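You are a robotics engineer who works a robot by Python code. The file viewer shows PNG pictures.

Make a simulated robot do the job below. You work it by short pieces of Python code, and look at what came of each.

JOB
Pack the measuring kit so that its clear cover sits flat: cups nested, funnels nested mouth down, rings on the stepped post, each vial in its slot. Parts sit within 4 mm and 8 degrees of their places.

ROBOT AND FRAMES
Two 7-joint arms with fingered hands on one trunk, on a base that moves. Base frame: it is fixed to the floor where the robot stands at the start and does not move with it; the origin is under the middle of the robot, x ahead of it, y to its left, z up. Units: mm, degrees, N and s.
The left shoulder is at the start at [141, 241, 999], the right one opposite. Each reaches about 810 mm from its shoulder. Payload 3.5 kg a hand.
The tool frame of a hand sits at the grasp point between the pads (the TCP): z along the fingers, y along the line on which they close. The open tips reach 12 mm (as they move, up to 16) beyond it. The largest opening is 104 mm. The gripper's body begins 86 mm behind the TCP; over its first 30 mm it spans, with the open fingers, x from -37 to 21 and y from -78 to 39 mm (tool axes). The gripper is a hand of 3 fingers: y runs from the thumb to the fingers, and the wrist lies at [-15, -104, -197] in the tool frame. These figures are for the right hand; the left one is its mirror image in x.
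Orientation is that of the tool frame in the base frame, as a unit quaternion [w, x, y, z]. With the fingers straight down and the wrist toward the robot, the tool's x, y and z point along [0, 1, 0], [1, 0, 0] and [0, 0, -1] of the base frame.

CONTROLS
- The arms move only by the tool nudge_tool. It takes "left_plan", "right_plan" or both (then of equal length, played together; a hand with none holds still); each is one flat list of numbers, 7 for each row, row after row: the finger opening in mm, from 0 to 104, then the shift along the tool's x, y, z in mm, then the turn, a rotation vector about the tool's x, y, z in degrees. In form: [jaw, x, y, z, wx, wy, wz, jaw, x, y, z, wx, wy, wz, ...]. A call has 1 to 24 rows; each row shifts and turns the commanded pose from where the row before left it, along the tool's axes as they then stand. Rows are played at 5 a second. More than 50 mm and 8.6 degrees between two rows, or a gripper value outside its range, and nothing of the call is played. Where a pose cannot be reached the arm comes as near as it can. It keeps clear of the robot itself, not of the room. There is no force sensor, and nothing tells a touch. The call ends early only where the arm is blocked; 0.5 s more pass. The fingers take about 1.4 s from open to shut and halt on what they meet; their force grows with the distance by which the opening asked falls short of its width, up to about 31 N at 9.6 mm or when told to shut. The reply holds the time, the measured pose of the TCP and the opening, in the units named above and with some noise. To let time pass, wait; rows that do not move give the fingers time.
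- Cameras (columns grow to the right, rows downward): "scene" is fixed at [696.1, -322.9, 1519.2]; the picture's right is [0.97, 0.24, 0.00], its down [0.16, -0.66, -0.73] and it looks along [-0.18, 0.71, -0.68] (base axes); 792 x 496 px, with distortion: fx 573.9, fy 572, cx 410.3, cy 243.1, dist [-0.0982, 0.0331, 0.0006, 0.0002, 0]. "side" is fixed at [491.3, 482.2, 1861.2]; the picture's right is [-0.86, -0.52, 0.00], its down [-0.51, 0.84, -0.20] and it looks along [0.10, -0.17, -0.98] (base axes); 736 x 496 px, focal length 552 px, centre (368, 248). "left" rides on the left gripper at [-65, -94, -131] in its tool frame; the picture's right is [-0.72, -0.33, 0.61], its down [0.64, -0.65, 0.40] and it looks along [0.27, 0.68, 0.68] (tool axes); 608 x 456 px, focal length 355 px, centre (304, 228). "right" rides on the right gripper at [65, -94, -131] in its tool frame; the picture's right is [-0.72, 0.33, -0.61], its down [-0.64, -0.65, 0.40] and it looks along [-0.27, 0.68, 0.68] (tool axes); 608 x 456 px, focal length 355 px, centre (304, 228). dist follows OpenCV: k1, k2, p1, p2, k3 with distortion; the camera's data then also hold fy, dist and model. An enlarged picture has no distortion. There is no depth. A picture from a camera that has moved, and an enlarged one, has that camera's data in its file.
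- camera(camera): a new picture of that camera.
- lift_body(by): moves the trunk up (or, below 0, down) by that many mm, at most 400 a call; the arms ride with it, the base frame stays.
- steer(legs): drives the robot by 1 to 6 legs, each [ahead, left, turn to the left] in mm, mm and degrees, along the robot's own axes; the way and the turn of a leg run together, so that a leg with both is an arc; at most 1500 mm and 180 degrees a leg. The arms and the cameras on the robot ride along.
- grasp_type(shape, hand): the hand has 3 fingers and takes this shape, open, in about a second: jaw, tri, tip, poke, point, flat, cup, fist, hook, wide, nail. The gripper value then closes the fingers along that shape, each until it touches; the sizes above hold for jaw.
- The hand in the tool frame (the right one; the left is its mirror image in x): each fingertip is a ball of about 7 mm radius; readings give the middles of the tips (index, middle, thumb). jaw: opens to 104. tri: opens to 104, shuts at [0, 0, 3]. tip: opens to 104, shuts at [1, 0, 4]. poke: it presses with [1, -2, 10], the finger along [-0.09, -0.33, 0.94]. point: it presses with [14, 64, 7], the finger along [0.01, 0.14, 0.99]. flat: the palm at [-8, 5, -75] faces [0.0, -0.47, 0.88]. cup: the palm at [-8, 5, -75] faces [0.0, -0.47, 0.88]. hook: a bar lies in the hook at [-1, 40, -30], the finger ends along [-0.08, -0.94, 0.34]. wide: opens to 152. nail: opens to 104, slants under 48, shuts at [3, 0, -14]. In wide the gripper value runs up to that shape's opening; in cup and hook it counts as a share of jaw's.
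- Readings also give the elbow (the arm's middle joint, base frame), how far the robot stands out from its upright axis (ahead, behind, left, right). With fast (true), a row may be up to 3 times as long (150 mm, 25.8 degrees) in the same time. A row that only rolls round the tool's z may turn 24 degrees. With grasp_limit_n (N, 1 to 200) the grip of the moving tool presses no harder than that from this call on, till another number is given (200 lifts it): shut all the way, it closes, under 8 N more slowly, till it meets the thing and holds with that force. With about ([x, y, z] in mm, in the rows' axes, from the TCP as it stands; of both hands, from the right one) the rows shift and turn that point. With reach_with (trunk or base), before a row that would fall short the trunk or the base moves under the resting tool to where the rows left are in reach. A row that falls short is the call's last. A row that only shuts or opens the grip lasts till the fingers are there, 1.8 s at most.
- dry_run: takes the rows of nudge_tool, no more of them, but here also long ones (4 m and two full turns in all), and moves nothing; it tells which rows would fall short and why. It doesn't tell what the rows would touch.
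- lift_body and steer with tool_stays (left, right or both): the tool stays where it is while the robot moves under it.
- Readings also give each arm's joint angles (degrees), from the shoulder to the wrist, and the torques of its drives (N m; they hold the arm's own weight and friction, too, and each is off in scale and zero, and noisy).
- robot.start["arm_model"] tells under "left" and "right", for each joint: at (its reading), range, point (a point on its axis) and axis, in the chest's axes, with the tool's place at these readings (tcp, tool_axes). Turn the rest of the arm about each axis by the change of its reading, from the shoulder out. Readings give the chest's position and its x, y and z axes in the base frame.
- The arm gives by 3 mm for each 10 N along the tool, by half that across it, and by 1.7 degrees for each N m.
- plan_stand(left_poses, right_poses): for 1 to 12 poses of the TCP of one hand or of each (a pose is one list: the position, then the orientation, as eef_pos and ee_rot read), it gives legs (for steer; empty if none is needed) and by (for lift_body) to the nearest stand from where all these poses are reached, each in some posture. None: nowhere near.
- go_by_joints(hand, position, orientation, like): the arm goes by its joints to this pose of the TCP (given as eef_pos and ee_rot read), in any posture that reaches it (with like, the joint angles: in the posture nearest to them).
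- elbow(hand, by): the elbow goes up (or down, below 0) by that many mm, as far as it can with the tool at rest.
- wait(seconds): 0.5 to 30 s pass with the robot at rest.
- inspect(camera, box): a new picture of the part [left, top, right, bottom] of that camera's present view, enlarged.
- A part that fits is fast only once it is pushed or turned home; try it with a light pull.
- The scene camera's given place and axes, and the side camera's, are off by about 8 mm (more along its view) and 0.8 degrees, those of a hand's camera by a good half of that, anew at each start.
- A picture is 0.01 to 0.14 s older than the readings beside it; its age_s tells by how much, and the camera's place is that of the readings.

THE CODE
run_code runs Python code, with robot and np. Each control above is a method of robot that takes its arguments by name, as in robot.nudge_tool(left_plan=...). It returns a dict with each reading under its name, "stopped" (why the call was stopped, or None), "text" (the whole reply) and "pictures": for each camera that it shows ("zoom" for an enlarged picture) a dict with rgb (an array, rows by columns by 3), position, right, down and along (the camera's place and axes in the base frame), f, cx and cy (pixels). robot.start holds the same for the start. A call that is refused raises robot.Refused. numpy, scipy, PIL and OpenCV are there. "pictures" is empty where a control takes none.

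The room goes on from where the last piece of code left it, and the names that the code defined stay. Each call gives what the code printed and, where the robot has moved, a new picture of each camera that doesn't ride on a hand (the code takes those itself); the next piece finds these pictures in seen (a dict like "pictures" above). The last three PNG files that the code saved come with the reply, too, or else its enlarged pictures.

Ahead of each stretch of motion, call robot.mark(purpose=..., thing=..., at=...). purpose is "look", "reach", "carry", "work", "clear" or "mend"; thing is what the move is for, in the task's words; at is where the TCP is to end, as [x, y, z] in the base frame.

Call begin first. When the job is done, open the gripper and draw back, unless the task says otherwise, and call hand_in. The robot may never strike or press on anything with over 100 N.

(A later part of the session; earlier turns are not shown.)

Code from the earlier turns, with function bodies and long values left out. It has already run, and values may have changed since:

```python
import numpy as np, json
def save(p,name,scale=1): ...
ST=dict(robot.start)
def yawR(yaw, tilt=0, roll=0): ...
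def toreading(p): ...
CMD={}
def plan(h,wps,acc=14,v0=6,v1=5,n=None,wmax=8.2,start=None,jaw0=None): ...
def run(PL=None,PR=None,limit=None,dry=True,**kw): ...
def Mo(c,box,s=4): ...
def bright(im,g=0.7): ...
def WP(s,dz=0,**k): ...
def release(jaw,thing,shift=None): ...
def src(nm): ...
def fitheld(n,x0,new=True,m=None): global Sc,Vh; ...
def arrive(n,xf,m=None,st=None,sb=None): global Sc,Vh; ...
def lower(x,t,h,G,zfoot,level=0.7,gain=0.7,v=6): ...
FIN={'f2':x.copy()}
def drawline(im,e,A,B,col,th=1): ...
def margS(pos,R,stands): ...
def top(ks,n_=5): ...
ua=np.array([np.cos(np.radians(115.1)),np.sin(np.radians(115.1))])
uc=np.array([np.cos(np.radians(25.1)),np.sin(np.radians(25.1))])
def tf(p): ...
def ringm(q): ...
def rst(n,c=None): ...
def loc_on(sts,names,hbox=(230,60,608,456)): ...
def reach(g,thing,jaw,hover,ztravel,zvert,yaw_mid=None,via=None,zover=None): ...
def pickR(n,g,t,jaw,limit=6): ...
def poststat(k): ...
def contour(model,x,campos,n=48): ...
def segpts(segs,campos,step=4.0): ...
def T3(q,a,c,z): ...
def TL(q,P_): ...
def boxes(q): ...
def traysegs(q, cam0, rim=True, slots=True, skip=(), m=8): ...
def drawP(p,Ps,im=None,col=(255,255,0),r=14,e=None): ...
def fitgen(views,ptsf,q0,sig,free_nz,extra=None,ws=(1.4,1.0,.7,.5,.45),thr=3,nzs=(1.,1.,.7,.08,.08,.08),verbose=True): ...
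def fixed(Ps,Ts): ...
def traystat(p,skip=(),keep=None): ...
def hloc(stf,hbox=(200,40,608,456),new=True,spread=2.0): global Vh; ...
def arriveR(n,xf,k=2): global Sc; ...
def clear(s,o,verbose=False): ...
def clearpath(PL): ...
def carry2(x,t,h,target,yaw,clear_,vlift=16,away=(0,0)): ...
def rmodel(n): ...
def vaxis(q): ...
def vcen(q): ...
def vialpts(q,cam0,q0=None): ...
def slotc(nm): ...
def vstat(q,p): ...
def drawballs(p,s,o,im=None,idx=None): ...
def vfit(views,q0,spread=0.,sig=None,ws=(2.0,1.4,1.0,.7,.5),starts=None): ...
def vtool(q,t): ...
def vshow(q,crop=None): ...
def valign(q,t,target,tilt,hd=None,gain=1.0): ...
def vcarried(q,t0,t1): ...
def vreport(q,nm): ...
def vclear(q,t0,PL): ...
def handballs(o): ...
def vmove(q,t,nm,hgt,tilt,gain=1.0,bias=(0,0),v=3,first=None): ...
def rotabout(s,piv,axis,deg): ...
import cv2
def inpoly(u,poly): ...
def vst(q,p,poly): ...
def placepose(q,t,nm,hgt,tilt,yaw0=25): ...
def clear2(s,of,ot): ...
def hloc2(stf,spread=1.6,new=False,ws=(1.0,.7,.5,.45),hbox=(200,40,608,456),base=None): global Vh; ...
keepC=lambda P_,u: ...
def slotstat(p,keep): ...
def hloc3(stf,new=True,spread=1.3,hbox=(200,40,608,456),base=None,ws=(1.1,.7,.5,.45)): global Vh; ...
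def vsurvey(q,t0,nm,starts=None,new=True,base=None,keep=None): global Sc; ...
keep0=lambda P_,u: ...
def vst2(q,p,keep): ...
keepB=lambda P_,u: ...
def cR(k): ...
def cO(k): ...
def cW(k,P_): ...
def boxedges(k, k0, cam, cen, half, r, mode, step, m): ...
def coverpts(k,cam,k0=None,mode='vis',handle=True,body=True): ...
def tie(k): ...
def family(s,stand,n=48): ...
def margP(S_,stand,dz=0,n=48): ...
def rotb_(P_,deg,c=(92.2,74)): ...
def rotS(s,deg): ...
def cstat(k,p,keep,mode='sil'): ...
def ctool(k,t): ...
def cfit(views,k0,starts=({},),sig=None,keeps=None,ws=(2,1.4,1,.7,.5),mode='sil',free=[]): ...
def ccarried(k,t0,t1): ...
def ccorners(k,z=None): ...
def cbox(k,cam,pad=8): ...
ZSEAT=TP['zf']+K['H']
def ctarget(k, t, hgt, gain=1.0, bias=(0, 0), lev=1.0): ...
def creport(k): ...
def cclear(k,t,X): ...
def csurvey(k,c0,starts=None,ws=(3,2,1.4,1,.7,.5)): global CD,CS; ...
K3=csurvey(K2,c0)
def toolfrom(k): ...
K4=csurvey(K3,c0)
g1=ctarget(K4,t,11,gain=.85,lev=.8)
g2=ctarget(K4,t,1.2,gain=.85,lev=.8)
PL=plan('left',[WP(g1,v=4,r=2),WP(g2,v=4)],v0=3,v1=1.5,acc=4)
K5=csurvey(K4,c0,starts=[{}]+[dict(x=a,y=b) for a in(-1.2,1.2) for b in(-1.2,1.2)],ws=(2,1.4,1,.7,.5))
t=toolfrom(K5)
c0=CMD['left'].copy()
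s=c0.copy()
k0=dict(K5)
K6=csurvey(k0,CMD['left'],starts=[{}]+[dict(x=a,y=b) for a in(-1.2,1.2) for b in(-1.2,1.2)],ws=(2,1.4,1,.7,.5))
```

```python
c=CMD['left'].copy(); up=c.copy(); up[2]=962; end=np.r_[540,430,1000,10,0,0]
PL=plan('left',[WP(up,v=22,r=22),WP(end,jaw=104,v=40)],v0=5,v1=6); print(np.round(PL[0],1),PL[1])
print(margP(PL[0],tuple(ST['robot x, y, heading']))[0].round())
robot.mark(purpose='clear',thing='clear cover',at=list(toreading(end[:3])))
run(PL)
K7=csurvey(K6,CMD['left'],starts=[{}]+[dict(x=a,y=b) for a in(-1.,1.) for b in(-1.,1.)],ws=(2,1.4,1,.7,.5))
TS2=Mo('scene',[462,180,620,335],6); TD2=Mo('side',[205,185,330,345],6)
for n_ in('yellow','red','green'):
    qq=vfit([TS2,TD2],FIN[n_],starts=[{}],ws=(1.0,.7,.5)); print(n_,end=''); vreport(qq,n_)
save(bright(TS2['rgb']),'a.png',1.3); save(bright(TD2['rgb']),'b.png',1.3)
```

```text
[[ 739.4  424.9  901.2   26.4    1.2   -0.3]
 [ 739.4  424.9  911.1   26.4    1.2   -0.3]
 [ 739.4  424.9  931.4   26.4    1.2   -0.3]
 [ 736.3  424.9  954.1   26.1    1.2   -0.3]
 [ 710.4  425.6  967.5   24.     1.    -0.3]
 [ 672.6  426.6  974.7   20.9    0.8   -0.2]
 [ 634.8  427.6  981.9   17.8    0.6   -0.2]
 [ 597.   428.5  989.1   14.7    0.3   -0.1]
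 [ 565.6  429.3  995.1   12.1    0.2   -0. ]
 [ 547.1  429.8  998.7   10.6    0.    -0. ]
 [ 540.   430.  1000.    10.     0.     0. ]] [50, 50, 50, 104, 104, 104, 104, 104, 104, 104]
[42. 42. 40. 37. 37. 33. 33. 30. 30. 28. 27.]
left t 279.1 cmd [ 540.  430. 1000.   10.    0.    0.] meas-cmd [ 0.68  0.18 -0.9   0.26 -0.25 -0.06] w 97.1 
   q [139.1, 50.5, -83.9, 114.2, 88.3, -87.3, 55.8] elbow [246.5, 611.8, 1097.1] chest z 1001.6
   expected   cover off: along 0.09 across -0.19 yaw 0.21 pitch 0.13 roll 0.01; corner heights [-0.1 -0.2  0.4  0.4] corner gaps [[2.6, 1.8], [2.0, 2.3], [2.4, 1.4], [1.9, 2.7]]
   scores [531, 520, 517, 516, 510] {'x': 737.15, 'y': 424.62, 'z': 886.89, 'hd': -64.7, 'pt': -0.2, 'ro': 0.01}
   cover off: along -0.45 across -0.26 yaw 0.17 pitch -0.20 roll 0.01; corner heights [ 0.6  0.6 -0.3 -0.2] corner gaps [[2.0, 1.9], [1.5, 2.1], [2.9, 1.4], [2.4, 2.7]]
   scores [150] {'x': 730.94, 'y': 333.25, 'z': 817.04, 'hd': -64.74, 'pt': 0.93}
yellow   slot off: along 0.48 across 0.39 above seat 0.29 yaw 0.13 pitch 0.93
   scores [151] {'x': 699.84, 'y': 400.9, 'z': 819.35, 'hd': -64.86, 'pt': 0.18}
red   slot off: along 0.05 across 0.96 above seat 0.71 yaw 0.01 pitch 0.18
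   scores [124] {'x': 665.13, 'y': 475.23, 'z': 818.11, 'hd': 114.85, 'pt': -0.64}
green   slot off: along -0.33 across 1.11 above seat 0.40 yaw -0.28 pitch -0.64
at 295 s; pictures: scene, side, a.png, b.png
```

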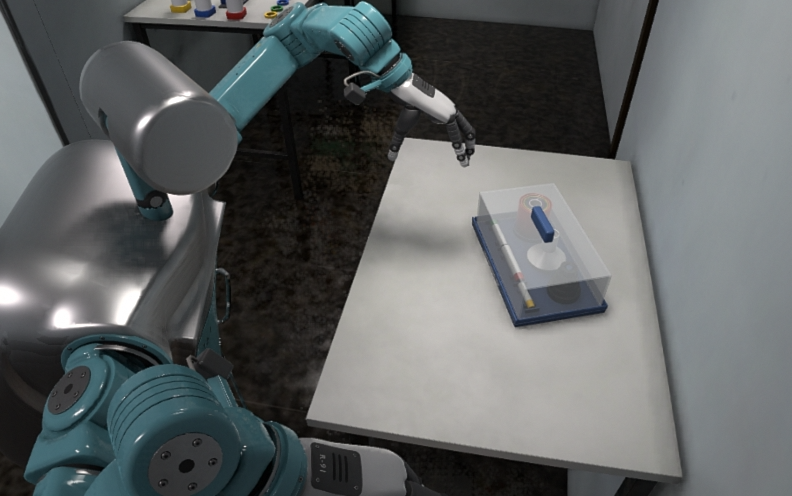

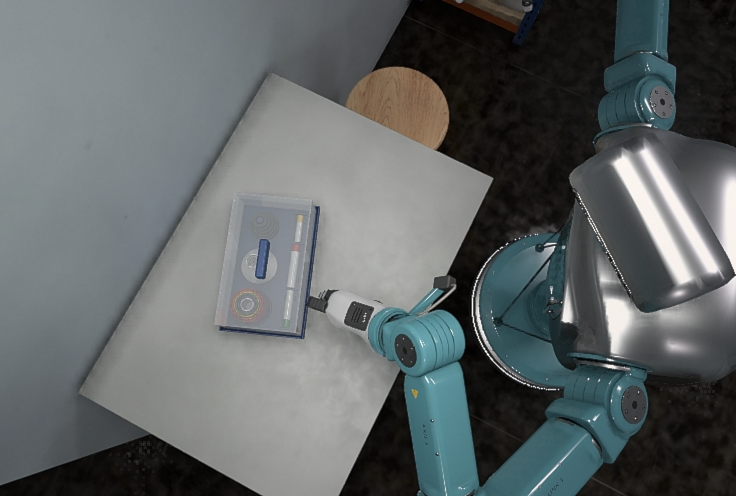

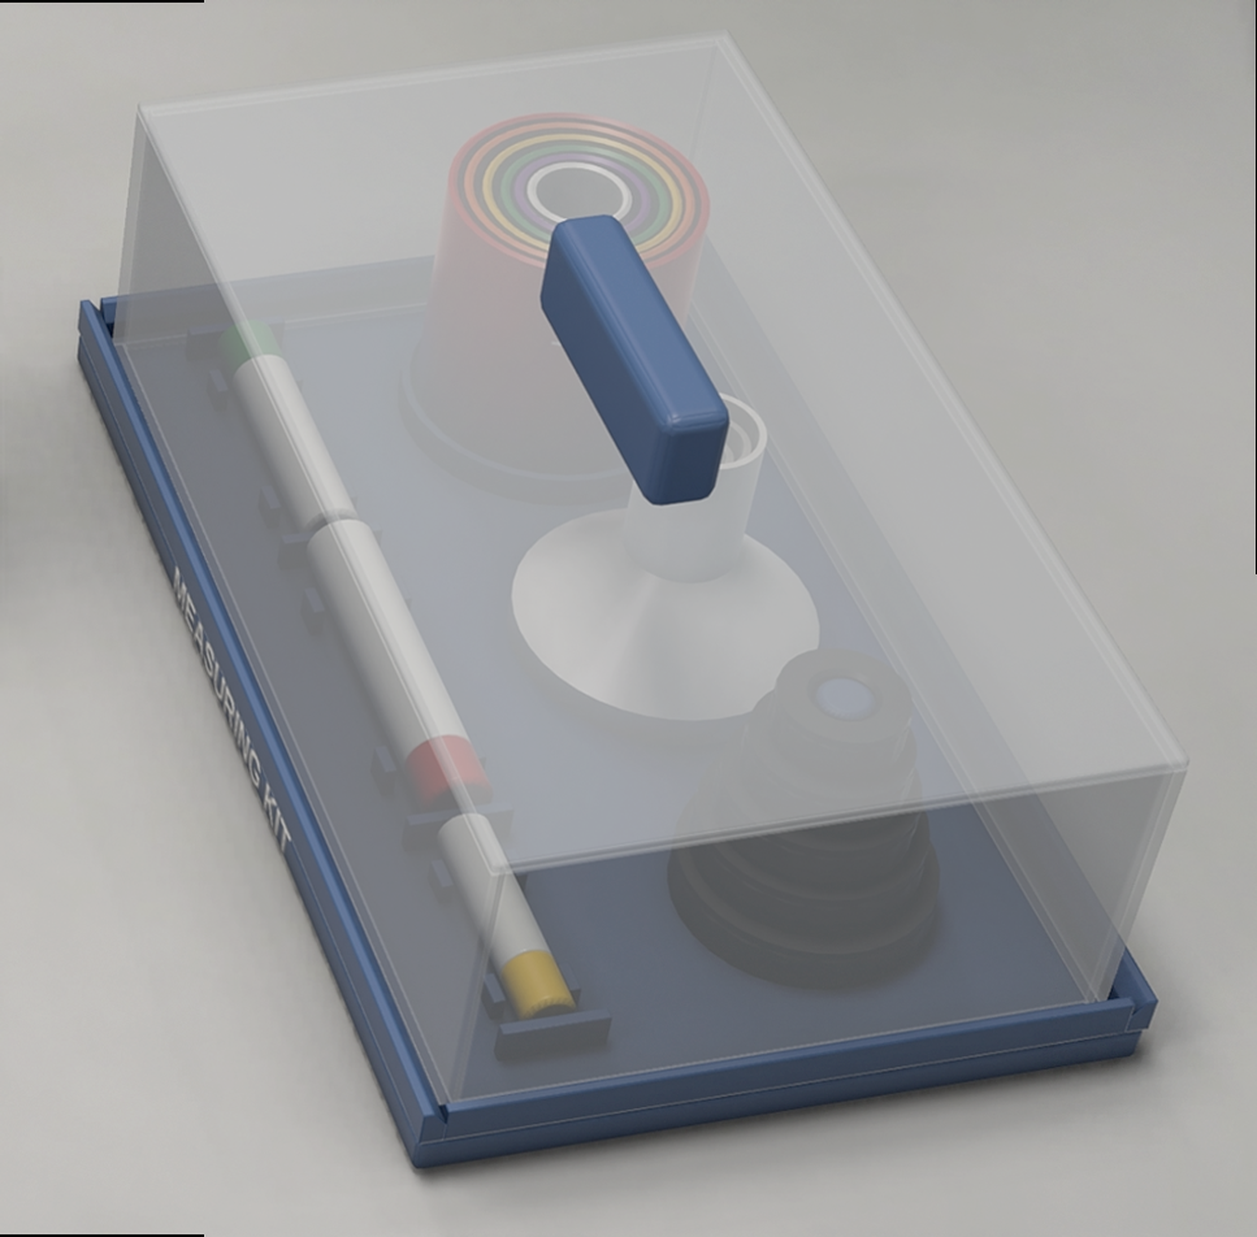

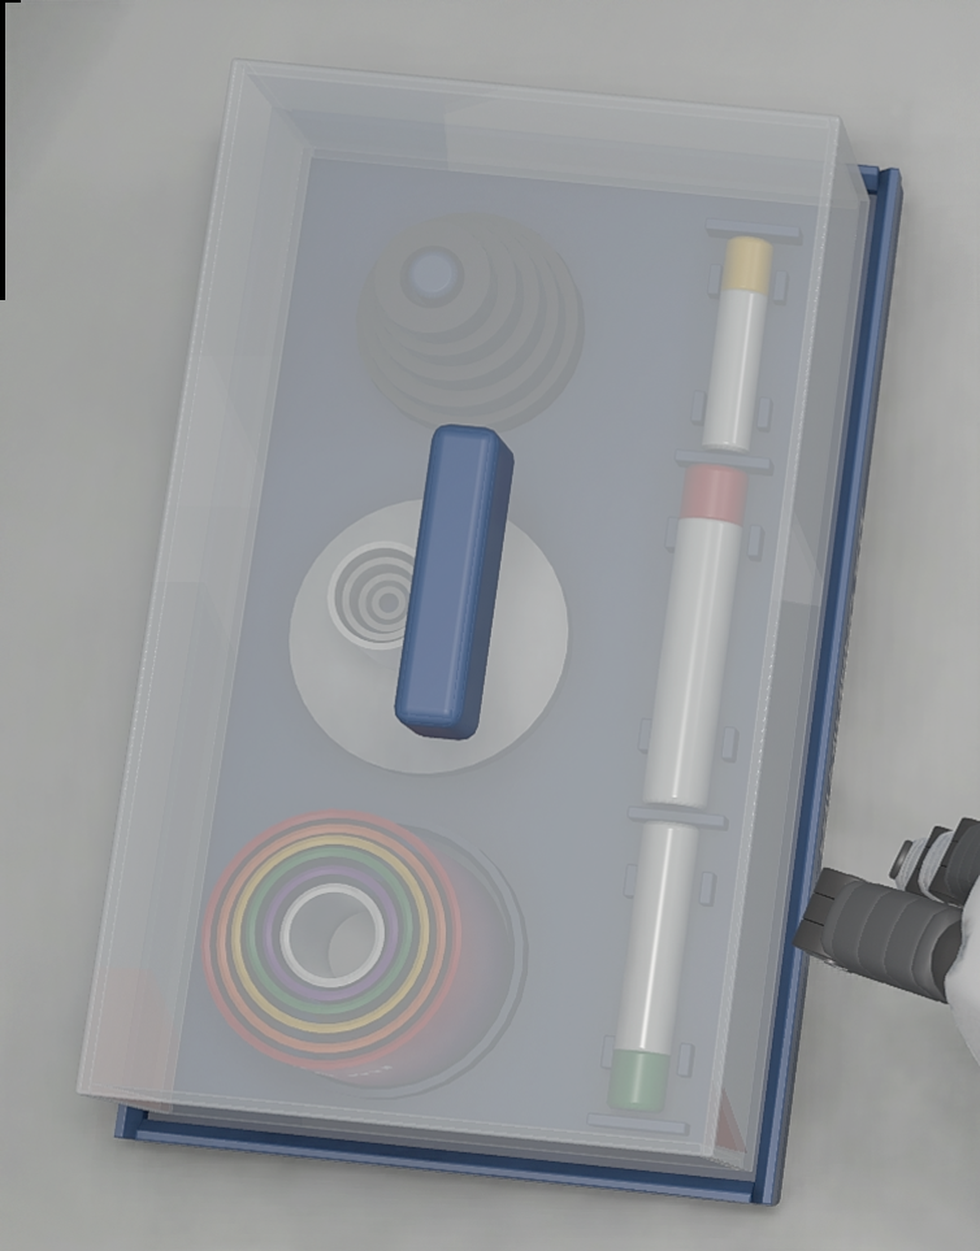

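```python
r1=robot.camera(camera='scene'); print(r1.get('clock'),r1['text'][:300])
A1=Mo('scene',[462,180,620,335],6); B1=Mo('side',[205,185,330,345],6)
r2=robot.camera(camera='scene'); print(r2.get('clock'))
for n_,a,b in(('scene',TS2,A1),('side',TD2,B1)):
    x=cv2.GaussianBlur(a['rgb'].astype(np.float32),(0,0),1.2); y=cv2.GaussianBlur(b['rgb'].astype(np.float32),(0,0),1.2); d=np.abs(x-y*x.mean()/y.mean()).max(2)
    print(n_,d.mean(),np.percentile(d,99.9),d.max()); save(np.dstack([np.clip(d*20,0,255).astype(np.uint8)]*3),'a.png' if n_=='scene' else 'b.png',0.8)
K8=cfit([A1,B1],K7,ws=(1,.7,.5)); creport(K8)
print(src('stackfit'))
```

```text
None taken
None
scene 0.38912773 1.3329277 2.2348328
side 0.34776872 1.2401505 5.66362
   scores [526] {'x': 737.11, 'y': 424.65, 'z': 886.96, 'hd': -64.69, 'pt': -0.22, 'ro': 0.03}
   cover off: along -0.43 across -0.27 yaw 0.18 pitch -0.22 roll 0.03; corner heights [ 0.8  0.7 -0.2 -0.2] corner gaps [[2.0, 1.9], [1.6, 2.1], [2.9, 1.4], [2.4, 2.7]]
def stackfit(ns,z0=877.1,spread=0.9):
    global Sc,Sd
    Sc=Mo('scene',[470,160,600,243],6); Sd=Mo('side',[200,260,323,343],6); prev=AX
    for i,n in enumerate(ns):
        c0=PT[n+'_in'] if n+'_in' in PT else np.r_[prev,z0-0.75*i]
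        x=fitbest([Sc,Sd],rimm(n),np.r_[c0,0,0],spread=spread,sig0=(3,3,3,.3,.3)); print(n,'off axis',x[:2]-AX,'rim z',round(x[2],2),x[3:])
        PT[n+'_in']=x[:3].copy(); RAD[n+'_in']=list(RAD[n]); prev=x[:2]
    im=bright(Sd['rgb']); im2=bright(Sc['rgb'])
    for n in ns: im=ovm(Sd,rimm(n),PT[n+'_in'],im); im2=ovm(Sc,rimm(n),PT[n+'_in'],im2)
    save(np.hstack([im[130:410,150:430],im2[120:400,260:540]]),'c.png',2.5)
at 305 s; pictures: a.png, b.png
```

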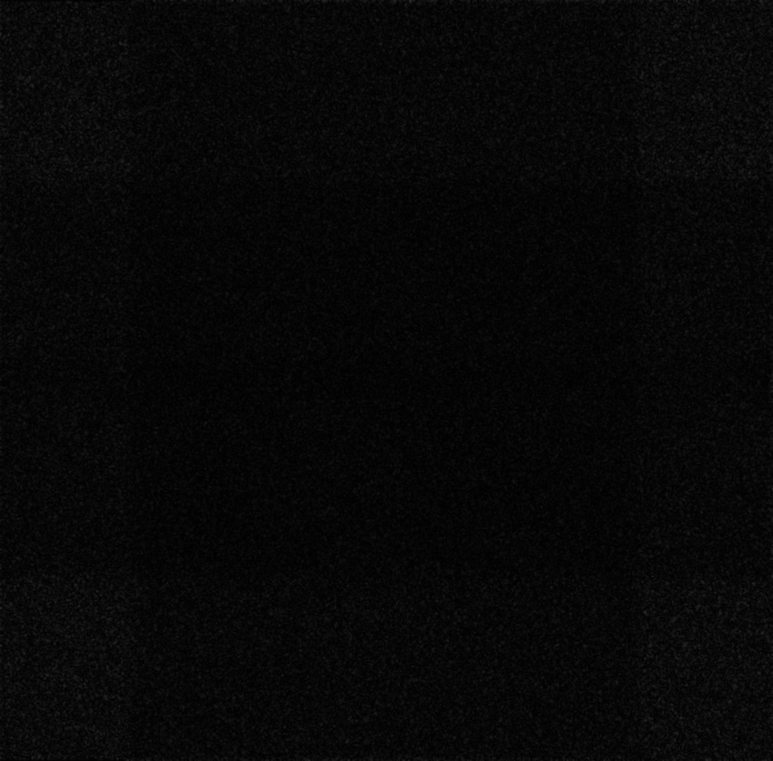

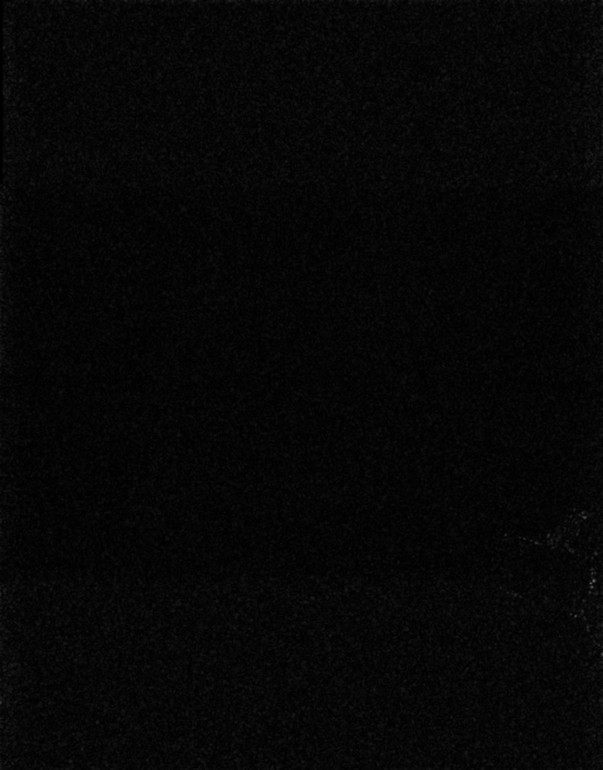

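```python
F1={c:robot.camera(camera=c)['pictures'][c]['rgb'] for c in('scene','side','left')}
r=robot.wait(seconds=1.0); print({k:r[k] for k in('clock','left_eef_pos','left_gripper_width','left_fingertips','left_joint angles','left_joint torques','right_eef_pos','right_gripper_width','right_joint angles','chest position','robot x, y, heading','stopped')})
print(ST['left_eef_pos'],ST['left_joint angles'],ST['right_eef_pos'],ST['right_joint angles'])
F2={c:robot.camera(camera=c)['pictures'][c]['rgb'] for c in('scene','side','left')}
ims=[]
for c in F1:
    x=cv2.GaussianBlur(F1[c].astype(np.float32),(0,0),1.); y=cv2.GaussianBlur(F2[c].astype(np.float32),(0,0),1.); d=np.abs(x-y*x.mean()/y.mean()).max(2); print(c,d.mean(),d.max(),np.unravel_index(d.argmax(),d.shape))
    ims.append(cv2.resize(np.clip(d*20,0,255).astype(np.uint8),(600,400)))
save(np.dstack([np.hstack(ims)]*3),'a.png',0.8); save(F2['left'],'b.png',1.5)
```

```text
{'clock': 310.1, 'left_eef_pos': [539.2, 430.1, 998.8], 'left_gripper_width': 97.1, 'left_fingertips': [[-9.1, 57.0, 3.1], [9.3, 58.5, 3.6], [1.3, -60.3, 1.0]], 'left_joint angles': [139.0, 50.5, -83.9, 114.3, 88.4, -87.3, 55.9], 'left_joint torques': [9.23, -1.85, 5.35, -2.17, -0.5, 0.42, 0.02], 'right_eef_pos': [612.1, -153.4, 1020.9], 'right_gripper_width': 103.9, 'right_joint angles': [134.8, 88.3, -61.0, 124.5, -80.7, 103.8, -142.7], 'chest position': [208.4, 111.2, 1001.7], 'robot x, y, heading': [94.2, 72.8, 19.7], 'stopped': None}
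[539.9, 428.6, 999.1] [139.1, 50.5, -83.9, 114.2, 88.3, -87.3, 55.8] [612.3, -153.4, 1020.8] [134.8, 88.3, -61.0, 124.5, -80.7, 103.8, -142.7]
scene 0.5946922 10.56963 (np.int64(405), np.int64(219))
side 0.5823029 12.165344 (np.int64(330), np.int64(361))
left 0.608364 11.40316 (np.int64(360), np.int64(104))
at 312 s; pictures: scene, side, a.png, b.png
```

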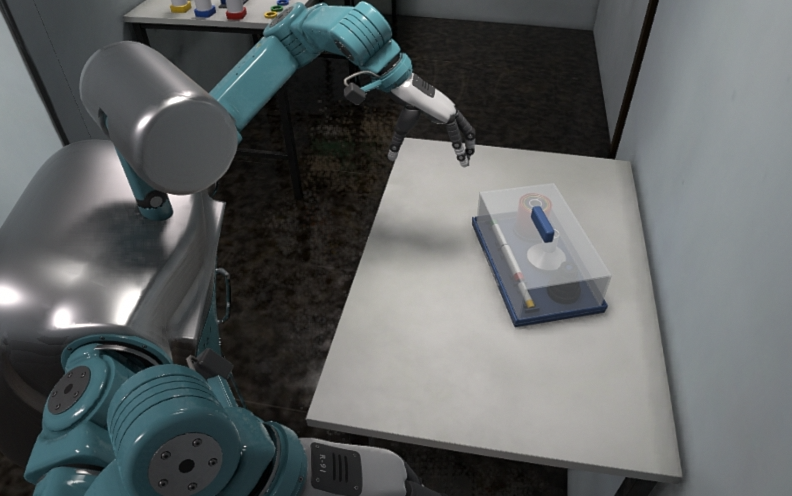

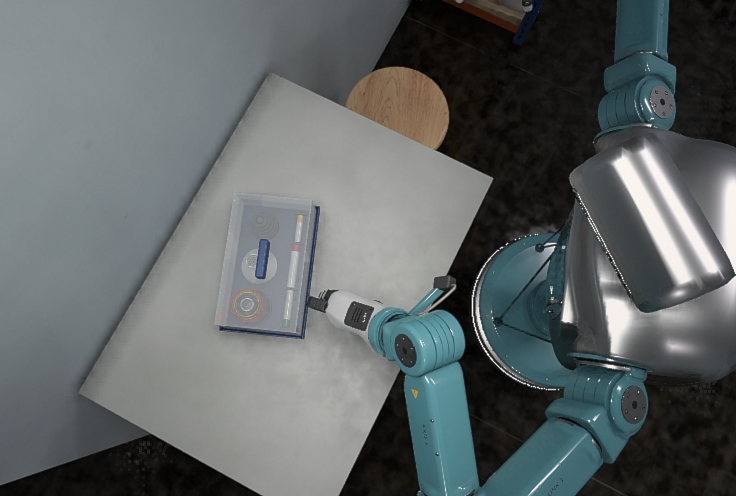

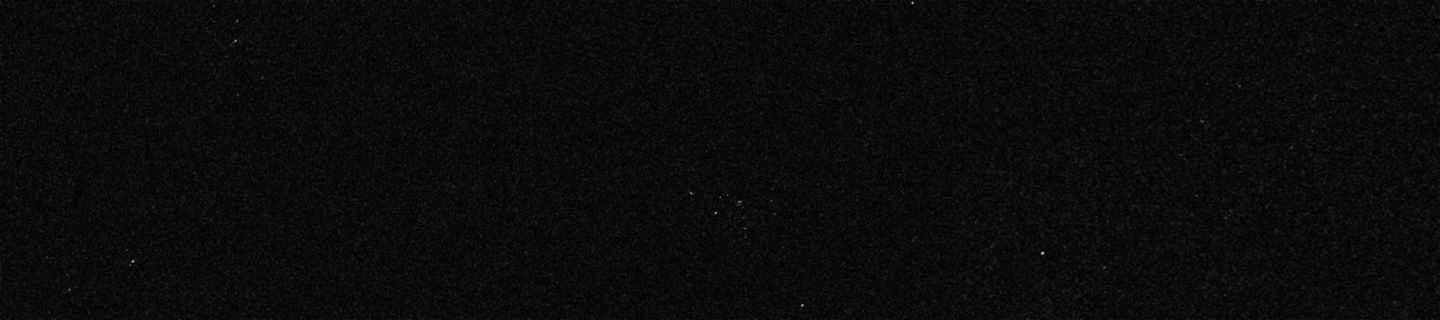

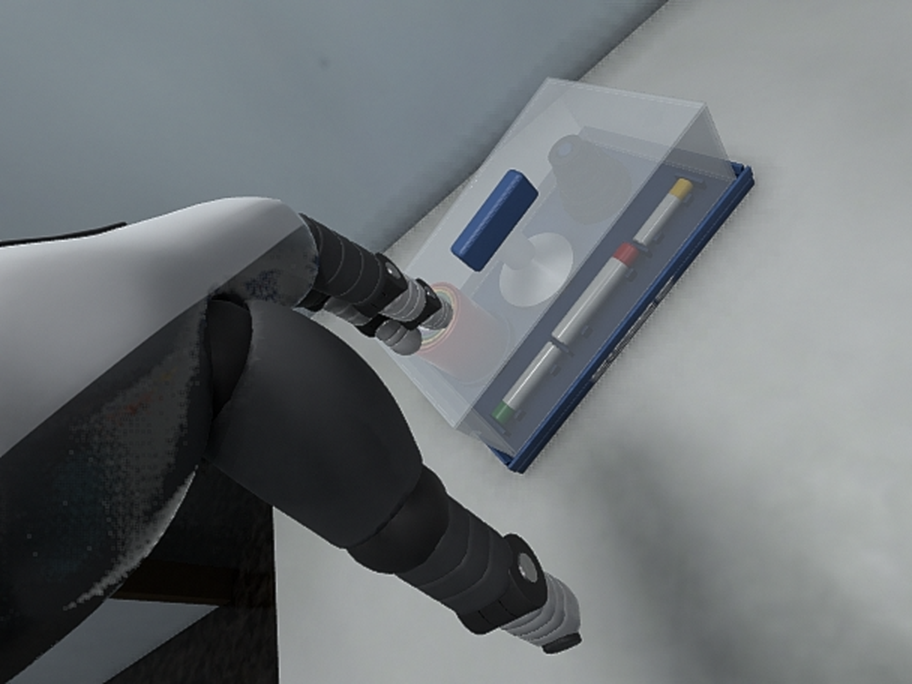

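Request:
hand_in()

```text
Handed in.
```

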